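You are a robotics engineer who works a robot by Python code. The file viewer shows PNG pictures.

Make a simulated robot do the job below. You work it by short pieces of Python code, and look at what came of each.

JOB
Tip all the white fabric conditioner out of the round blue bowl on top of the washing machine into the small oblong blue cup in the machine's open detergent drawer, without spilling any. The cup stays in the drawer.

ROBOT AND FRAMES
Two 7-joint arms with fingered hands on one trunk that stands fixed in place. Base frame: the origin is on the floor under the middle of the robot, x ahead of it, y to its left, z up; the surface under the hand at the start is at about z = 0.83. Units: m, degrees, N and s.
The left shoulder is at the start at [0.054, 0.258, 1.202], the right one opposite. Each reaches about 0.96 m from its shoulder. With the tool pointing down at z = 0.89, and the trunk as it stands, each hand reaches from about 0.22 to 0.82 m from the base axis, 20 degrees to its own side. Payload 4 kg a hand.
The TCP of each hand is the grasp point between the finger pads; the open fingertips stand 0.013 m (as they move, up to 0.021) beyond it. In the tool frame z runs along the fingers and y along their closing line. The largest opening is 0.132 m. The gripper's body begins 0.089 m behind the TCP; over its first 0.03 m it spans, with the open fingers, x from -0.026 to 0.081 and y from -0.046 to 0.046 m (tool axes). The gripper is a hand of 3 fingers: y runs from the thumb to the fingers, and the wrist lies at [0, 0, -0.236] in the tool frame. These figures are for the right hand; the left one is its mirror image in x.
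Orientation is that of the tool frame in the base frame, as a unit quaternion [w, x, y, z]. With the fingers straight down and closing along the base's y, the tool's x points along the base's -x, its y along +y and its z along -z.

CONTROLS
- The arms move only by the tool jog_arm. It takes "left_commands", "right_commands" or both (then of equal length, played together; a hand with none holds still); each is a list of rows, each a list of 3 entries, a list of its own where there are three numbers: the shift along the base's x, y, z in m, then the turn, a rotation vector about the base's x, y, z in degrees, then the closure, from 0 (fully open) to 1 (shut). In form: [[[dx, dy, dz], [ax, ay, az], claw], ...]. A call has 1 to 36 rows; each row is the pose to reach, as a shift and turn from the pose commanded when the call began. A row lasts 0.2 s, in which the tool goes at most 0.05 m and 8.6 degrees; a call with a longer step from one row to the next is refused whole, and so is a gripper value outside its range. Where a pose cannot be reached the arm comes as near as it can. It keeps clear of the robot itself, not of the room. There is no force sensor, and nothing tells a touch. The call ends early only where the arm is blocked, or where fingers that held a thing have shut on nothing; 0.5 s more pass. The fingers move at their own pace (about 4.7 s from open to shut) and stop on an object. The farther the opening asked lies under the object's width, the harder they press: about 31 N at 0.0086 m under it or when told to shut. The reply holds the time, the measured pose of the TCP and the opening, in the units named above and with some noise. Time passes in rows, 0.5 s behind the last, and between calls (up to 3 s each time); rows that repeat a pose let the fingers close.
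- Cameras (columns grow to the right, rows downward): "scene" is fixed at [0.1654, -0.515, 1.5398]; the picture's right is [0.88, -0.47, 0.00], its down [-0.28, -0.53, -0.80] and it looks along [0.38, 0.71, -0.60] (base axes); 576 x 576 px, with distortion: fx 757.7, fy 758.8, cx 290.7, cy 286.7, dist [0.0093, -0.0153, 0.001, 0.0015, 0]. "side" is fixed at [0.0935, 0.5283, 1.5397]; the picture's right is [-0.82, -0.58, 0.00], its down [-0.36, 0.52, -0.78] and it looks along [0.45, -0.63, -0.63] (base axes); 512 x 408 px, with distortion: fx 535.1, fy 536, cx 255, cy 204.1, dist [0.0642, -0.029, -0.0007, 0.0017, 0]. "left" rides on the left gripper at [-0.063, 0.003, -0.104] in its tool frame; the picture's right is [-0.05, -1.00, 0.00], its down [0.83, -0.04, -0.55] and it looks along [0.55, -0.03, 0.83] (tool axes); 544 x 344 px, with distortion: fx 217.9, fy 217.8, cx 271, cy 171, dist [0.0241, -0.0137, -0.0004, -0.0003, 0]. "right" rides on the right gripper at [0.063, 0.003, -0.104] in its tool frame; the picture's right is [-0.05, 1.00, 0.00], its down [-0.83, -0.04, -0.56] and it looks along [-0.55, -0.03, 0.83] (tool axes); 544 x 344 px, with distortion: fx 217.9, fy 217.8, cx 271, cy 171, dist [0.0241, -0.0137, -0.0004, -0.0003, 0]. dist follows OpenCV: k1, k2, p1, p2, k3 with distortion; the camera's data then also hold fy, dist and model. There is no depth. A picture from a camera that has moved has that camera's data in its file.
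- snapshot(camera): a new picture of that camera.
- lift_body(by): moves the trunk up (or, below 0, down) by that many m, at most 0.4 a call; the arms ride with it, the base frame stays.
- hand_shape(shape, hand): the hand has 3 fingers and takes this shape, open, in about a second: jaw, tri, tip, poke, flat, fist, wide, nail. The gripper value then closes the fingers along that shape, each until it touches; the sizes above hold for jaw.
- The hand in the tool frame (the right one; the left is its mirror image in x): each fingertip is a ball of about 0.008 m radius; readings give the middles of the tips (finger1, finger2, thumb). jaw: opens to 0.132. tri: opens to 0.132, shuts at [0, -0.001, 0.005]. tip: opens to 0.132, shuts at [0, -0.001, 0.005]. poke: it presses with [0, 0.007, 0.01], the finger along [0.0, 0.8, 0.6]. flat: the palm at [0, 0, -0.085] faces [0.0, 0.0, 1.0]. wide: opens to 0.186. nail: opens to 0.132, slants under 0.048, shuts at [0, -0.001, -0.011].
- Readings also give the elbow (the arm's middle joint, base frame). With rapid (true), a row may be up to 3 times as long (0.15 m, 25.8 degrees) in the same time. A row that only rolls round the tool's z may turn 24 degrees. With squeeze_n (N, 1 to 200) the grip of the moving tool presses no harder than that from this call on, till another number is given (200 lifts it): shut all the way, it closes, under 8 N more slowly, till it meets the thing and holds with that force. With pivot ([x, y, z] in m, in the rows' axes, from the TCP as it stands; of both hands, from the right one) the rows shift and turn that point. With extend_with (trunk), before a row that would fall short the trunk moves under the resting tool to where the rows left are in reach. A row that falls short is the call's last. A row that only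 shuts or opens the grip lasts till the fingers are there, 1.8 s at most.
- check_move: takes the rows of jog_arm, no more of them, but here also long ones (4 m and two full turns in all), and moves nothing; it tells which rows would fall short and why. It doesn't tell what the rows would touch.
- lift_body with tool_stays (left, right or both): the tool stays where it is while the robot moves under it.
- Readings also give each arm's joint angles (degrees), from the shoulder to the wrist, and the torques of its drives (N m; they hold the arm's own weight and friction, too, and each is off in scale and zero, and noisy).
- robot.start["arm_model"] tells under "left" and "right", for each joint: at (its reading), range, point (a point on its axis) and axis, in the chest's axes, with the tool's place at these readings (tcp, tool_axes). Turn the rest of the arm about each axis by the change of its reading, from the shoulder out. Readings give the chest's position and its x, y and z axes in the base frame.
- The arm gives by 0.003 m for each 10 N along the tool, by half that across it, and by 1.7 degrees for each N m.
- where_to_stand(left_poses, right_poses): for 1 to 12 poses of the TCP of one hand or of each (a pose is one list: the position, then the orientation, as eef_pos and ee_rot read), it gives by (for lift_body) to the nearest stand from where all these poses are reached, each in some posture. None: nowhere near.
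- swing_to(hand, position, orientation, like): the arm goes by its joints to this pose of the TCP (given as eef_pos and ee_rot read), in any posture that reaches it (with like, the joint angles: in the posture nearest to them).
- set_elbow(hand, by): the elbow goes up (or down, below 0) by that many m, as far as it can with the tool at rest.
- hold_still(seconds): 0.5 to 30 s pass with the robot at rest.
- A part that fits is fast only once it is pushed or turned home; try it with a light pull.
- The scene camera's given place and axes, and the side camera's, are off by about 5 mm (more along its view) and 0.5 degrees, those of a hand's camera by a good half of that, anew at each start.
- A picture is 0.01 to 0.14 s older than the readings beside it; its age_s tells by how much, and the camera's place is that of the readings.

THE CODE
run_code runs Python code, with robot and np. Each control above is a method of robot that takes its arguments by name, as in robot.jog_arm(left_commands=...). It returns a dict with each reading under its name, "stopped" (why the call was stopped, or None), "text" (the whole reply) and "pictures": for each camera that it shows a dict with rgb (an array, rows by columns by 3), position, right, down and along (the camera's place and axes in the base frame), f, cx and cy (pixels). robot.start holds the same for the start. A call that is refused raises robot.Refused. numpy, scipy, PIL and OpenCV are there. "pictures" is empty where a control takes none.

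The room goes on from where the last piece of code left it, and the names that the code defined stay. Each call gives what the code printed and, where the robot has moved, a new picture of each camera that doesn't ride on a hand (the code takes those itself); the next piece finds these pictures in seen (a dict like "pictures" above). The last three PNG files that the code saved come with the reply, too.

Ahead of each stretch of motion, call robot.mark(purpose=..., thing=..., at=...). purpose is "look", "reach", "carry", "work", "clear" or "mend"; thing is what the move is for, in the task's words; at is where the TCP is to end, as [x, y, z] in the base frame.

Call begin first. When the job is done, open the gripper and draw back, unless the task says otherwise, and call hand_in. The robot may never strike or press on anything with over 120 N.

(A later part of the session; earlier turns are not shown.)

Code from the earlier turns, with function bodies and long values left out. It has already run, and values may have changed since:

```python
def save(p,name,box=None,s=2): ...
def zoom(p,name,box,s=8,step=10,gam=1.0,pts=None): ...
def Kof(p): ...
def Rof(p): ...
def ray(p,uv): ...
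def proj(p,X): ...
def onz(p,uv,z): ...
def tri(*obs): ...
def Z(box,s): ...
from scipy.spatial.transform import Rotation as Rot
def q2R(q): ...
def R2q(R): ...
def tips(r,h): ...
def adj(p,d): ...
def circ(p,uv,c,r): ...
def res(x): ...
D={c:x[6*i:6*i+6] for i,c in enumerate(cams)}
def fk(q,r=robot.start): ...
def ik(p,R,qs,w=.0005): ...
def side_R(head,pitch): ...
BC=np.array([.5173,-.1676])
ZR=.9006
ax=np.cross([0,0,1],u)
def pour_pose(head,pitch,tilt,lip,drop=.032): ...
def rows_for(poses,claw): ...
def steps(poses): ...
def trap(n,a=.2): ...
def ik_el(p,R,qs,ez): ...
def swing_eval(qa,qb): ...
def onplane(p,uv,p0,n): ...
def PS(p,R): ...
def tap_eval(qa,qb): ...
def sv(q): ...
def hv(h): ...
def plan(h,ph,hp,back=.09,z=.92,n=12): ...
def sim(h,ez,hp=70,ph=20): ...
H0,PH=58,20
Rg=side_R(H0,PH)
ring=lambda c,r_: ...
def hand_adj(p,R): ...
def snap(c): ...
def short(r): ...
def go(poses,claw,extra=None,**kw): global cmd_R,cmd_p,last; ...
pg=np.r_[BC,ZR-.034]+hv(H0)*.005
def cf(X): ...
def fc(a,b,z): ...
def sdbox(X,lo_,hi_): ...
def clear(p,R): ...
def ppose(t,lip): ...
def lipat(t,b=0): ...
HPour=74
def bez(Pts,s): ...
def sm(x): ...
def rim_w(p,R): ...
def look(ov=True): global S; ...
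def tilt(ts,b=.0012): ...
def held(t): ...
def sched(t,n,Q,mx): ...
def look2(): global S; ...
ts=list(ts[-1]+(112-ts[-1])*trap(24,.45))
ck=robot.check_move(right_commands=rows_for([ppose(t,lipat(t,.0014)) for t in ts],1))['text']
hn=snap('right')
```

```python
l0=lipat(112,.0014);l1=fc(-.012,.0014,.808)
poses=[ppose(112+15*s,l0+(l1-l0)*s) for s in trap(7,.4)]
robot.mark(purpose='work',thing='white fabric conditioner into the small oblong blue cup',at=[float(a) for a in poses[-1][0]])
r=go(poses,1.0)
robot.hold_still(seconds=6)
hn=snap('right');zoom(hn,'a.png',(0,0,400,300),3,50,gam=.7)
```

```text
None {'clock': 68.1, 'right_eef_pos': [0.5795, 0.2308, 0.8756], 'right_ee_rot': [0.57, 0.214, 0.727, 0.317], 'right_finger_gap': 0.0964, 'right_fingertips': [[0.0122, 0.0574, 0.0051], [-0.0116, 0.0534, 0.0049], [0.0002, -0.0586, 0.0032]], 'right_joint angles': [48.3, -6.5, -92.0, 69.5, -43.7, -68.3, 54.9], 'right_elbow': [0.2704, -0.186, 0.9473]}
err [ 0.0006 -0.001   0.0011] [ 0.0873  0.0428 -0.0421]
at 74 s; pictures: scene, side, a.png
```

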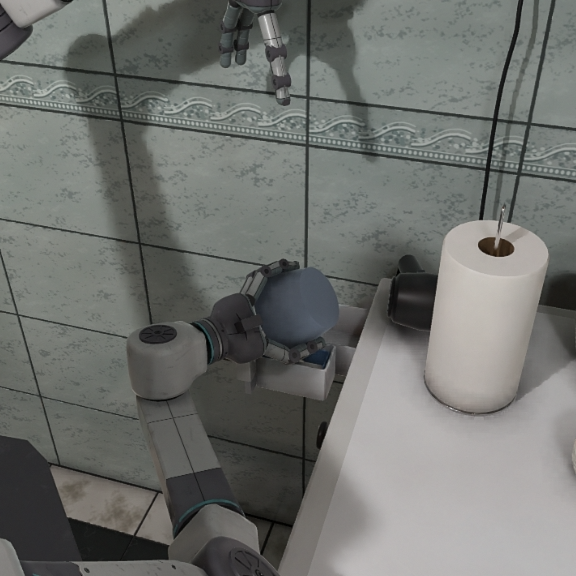

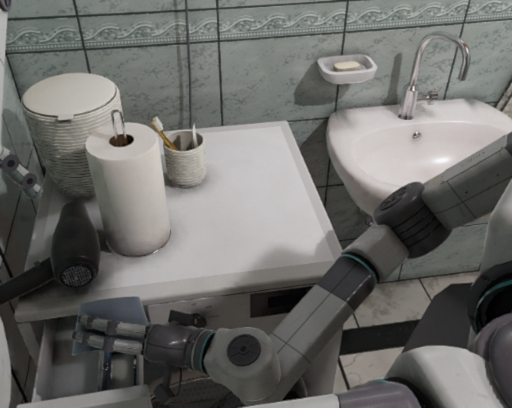

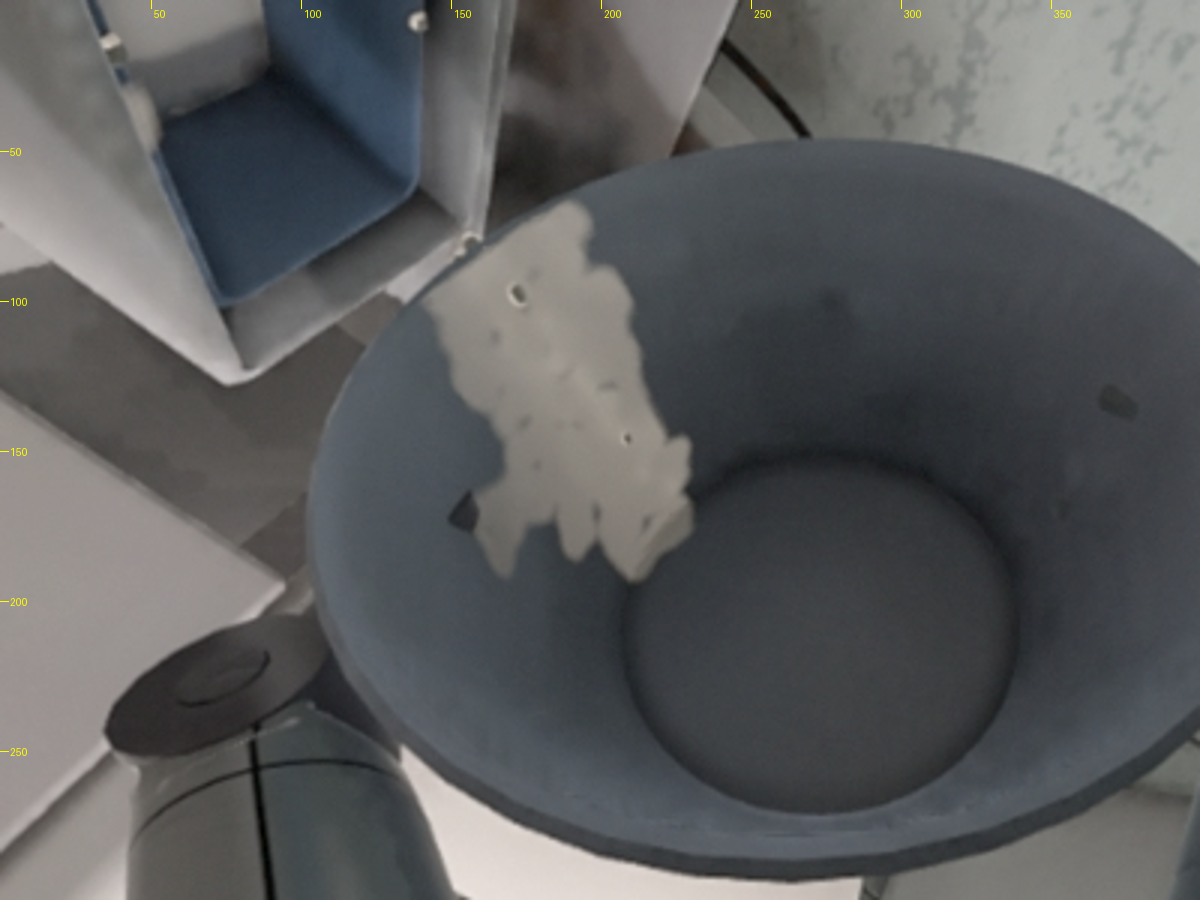

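```python
tb=127-np.cumsum([3,6,8.2,8.2,8.2,8.2,8.2,8.2,8,7.5,7,6,5.3])
def lipback(t):return fc(np.interp(t,[35,60,90,127],[.026,.012,.0,-.012]),.0014,np.interp(t,[35,50,65,90,127],[.892,.862,.842,.822,.808]))
poses=[ppose(t,lipback(t)) for t in tb];print(tb[-1])
ps_=poses[-1][0]
Pts=[ps_,fc(-.025,-.05,.935),fc(-.04,-.22,.945),pg+[0,0,.085],pg+[0,0,.04],pg]
n=23;w=np.minimum(1,np.minimum((np.arange(n)+2)/5,(n-np.arange(n)-.6)/6));ss=np.cumsum(w)/w.sum()
poses+=[(bez(Pts,s),Rot.from_rotvec(ax*np.radians(35*np.clip(1-s/.45,0,1)**2))*side_R(HPour+(H0-HPour)*sm((s-.1)/.7),PH)) for s in ss]
cl=[clear(*p) for p in poses];print({k:min(c[k] for c in cl) for k in cl[0]},steps(poses),[c['Bmach'] for c in cl])
ck=robot.check_move(right_commands=rows_for(poses,1))['text'];print(ck)
if 'every row' in ck and min(min(c.values()) for c in cl[:-4])>=10:
    robot.mark(purpose='carry',thing='round blue bowl',at=[float(a) for a in pg])
    r=go(poses,1.0)
    sd=adj(snap('side'),D['side']);zoom(sd,'b.png',(220,120,400,260),6,20,pts=proj(sd,np.vstack([ring(np.r_[BC,ZR],.06)])))
    save(snap('right'),'a.png');zoom(snap('left'),'c.png',(250,0,400,130),7,20,gam=.7)
```

```text
35.0
{'Bmach': 0, 'Bdrw': 16, 'Bfront': 54, 'Broll': 86, 'Bdry': 21, 'Hmach': 14, 'Hdrw': 24, 'Hfront': 24, 'Hroll': 69, 'Hdry': 25} (np.float64(0.033128441032652514), np.float64(8.200000000000022)) [40, 36, 30, 24, 20, 20, 22, 23, 26, 29, 35, 41, 46, 50, 55, 59, 63, 65, 66, 68, 69, 70, 70, 68, 65, 61, 55, 48, 40, 30, 21, 14, 8, 3, 1, 0]
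every row is in reach
right fingertips at the last pose, as now bent (base frame): [[0.573, -0.186, 0.876], [0.565, -0.191, 0.854], [0.472, -0.129, 0.865]]
None {'clock': 81.6, 'right_eef_pos': [0.5196, -0.1648, 0.8669], 'right_ee_rot': [-0.278, 0.717, 0.397, 0.501], 'right_finger_gap': 0.0946, 'right_fingertips': [[0.0122, 0.0574, 0.0051], [-0.0121, 0.0544, 0.0044], [-0.0003, -0.0586, 0.0031]], 'right_joint angles': [-2.3, 45.8, -11.4, 125.9, 82.8, -38.2, 46.3], 'right_elbow': [0.0426, -0.4988, 0.9604]}
err [-0.0003 -0.0014  0.0003] [-0.0463  0.0869 -0.0194]
at 82 s; pictures: scene, side, b.png, a.png, c.png
```

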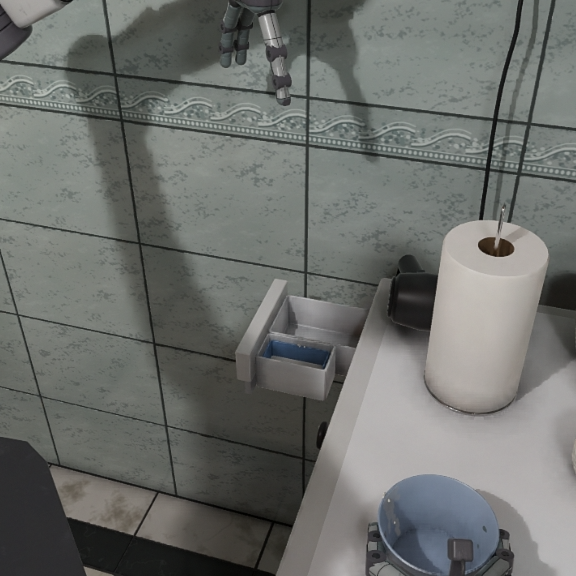

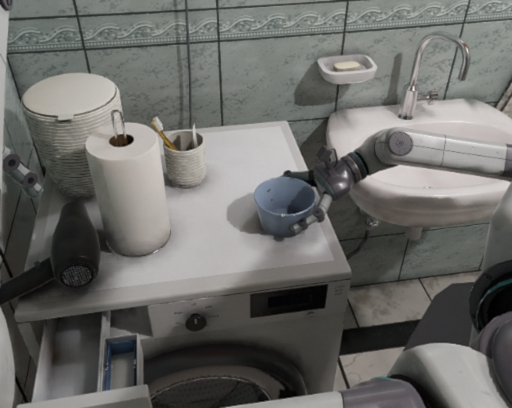

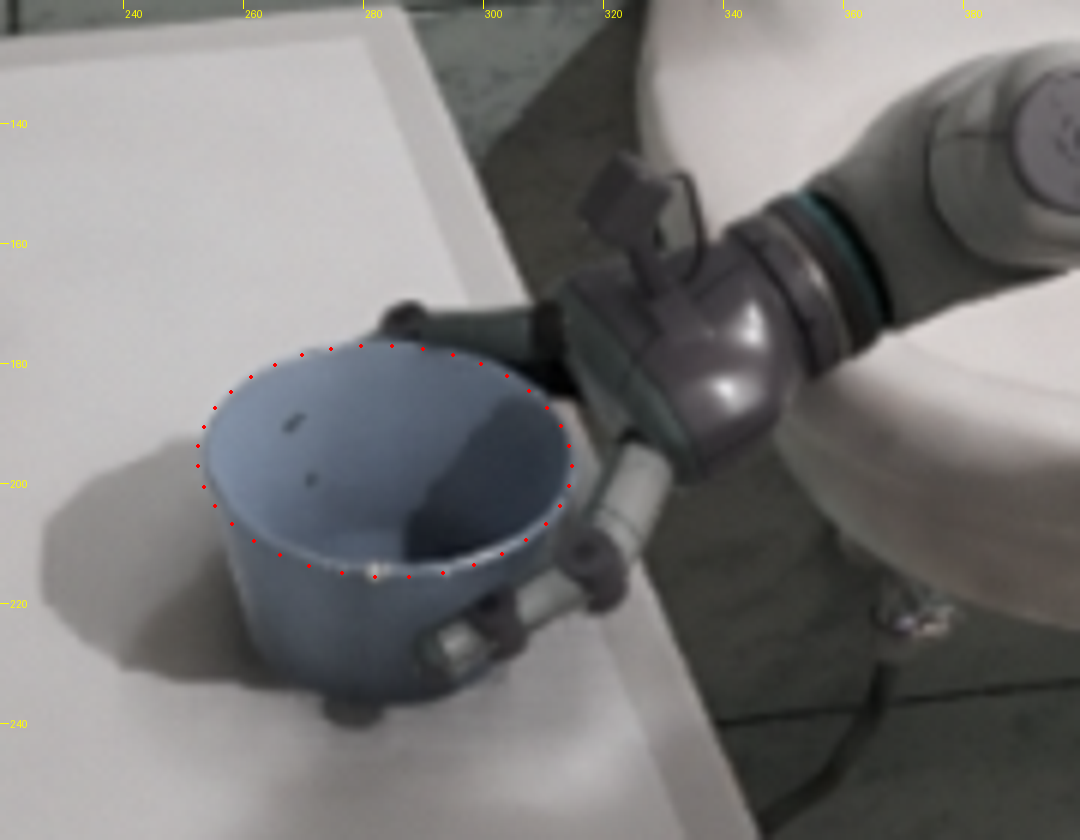

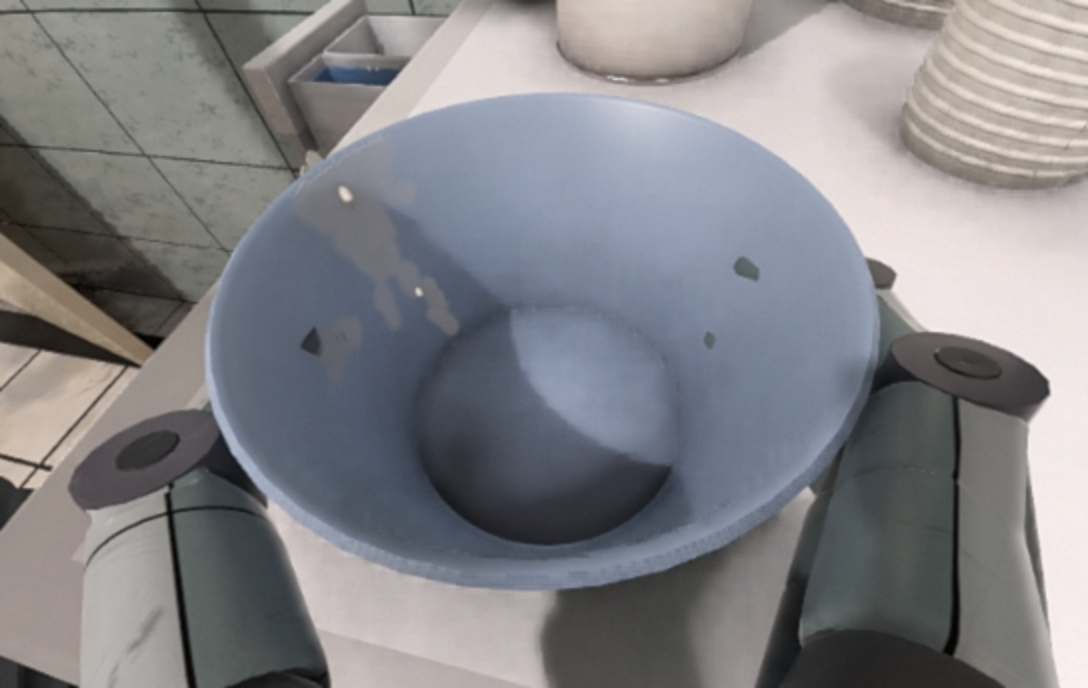

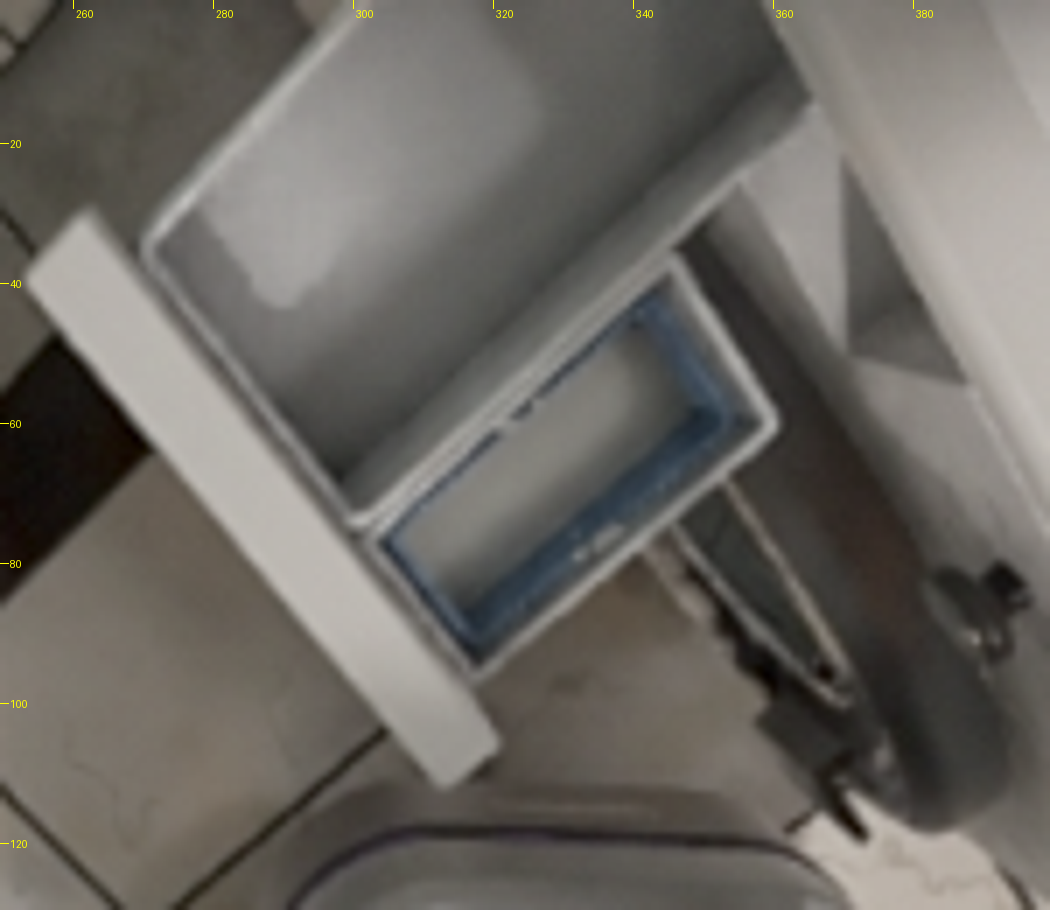

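```python
end=np.r_[BC,.965]-hv(H0)*.115;ctrl=pg-Rg.apply([0,0,.08])
poses=[((1-s)**2*pg+2*s*(1-s)*ctrl+s*s*end,Rg) for s in trap(9,.35)]
ck=robot.check_move(right_commands=rows_for(poses,0))['text'];print(ck)
robot.mark(purpose='clear',thing='round blue bowl',at=[float(a) for a in end])
if 'every row' in ck:
    r=go([(pg,Rg)]+poses,0.0)
save(snap('side'),'a.png');save(snap('left'),'b.png');save(snap('right'),'c.png')
```

```text
every row is in reach
right fingertips at the last pose, as now bent (base frame): [[0.509, -0.288, 0.975], [0.502, -0.293, 0.952], [0.409, -0.231, 0.964]]
None {'clock': 85.8, 'right_eef_pos': [0.4549, -0.267, 0.9643], 'right_ee_rot': [-0.278, 0.717, 0.396, 0.501], 'right_finger_gap': 0.1314, 'right_fingertips': [[0.0114, 0.0743, 0.0048], [-0.0126, 0.0735, 0.0057], [-0.0004, -0.076, 0.0044]], 'right_joint angles': [-26.6, 49.4, 28.2, 137.5, 104.9, -50.4, 41.5], 'right_elbow': [-0.0406, -0.527, 1.0117]}
err [-0.0015 -0.0019 -0.0007] [ 0.0112  0.1188 -0.1015]
at 86 s; pictures: scene, side, a.png, b.png, c.png
```

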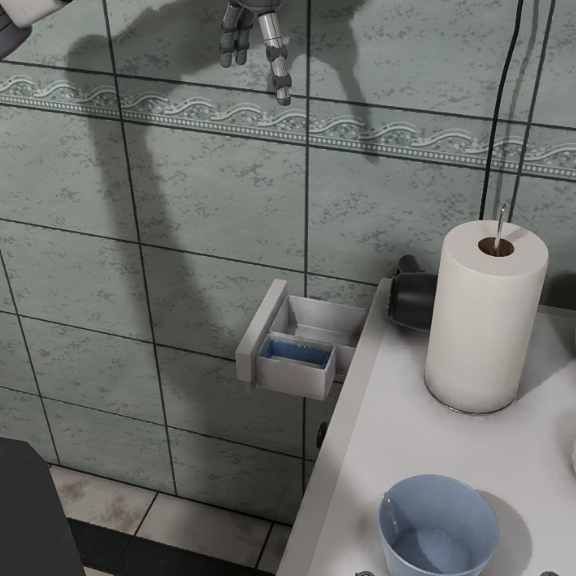

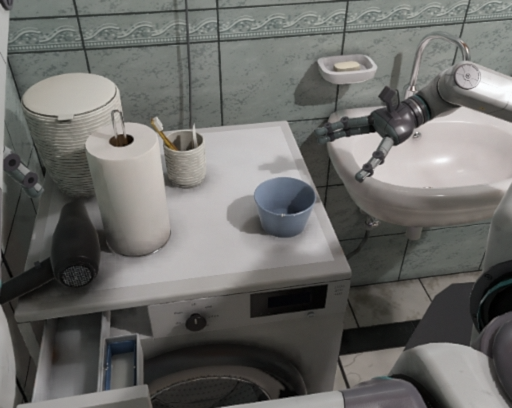

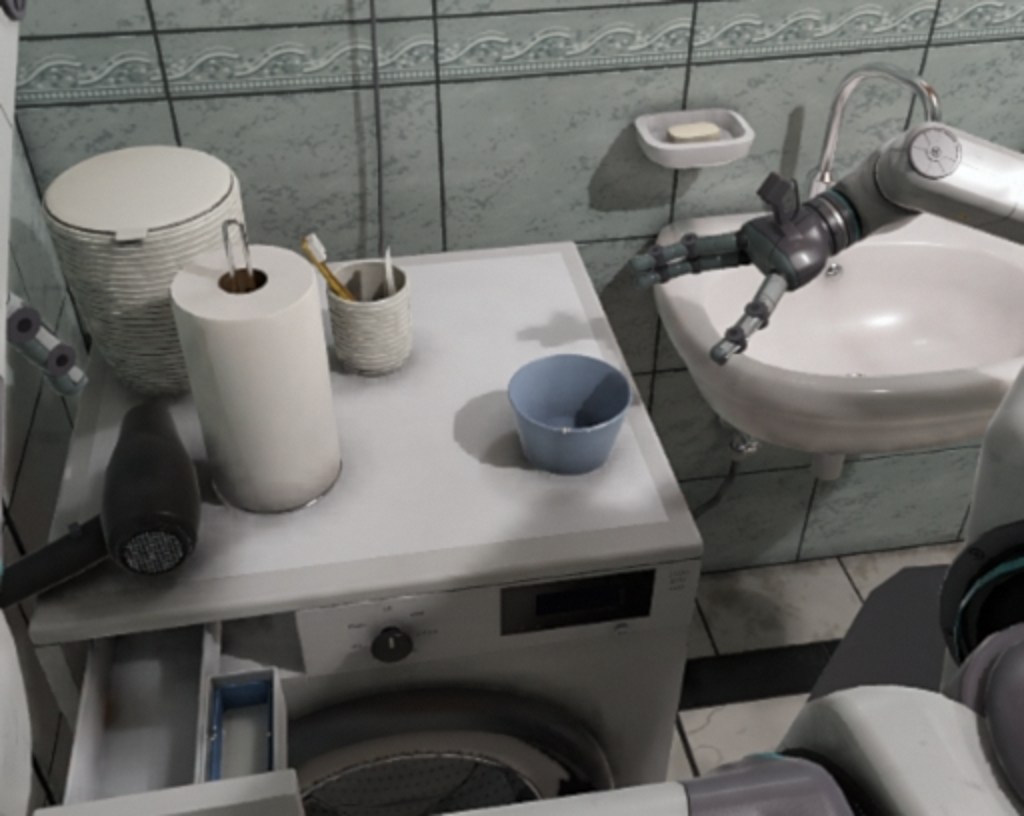

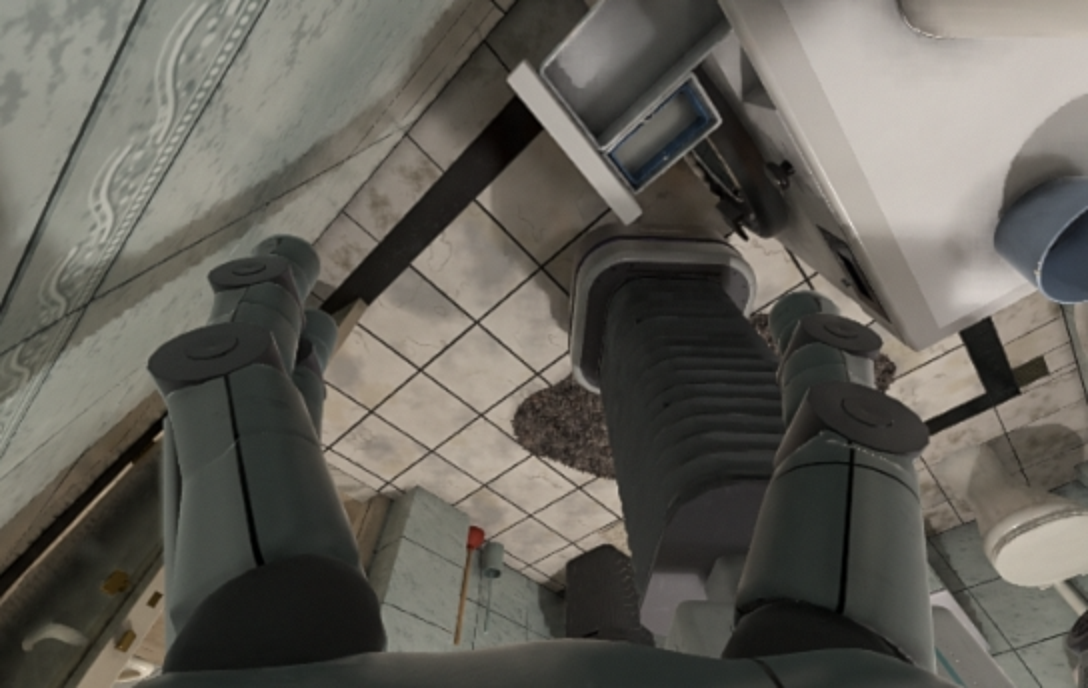

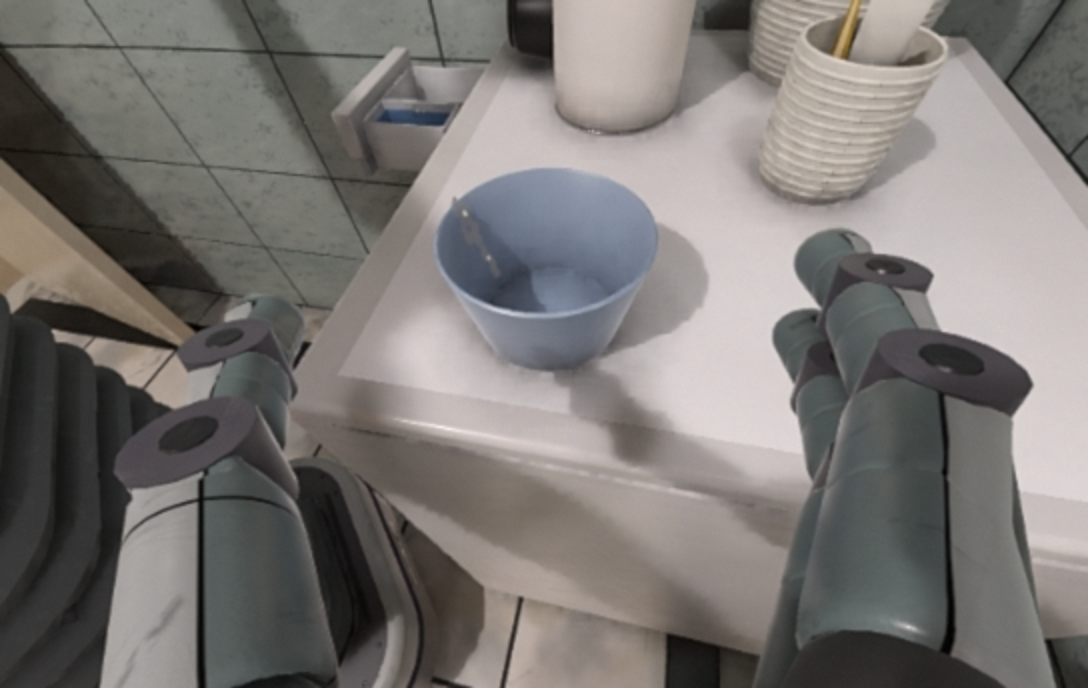

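Request:
hand_in()

```text
Handed in.
```

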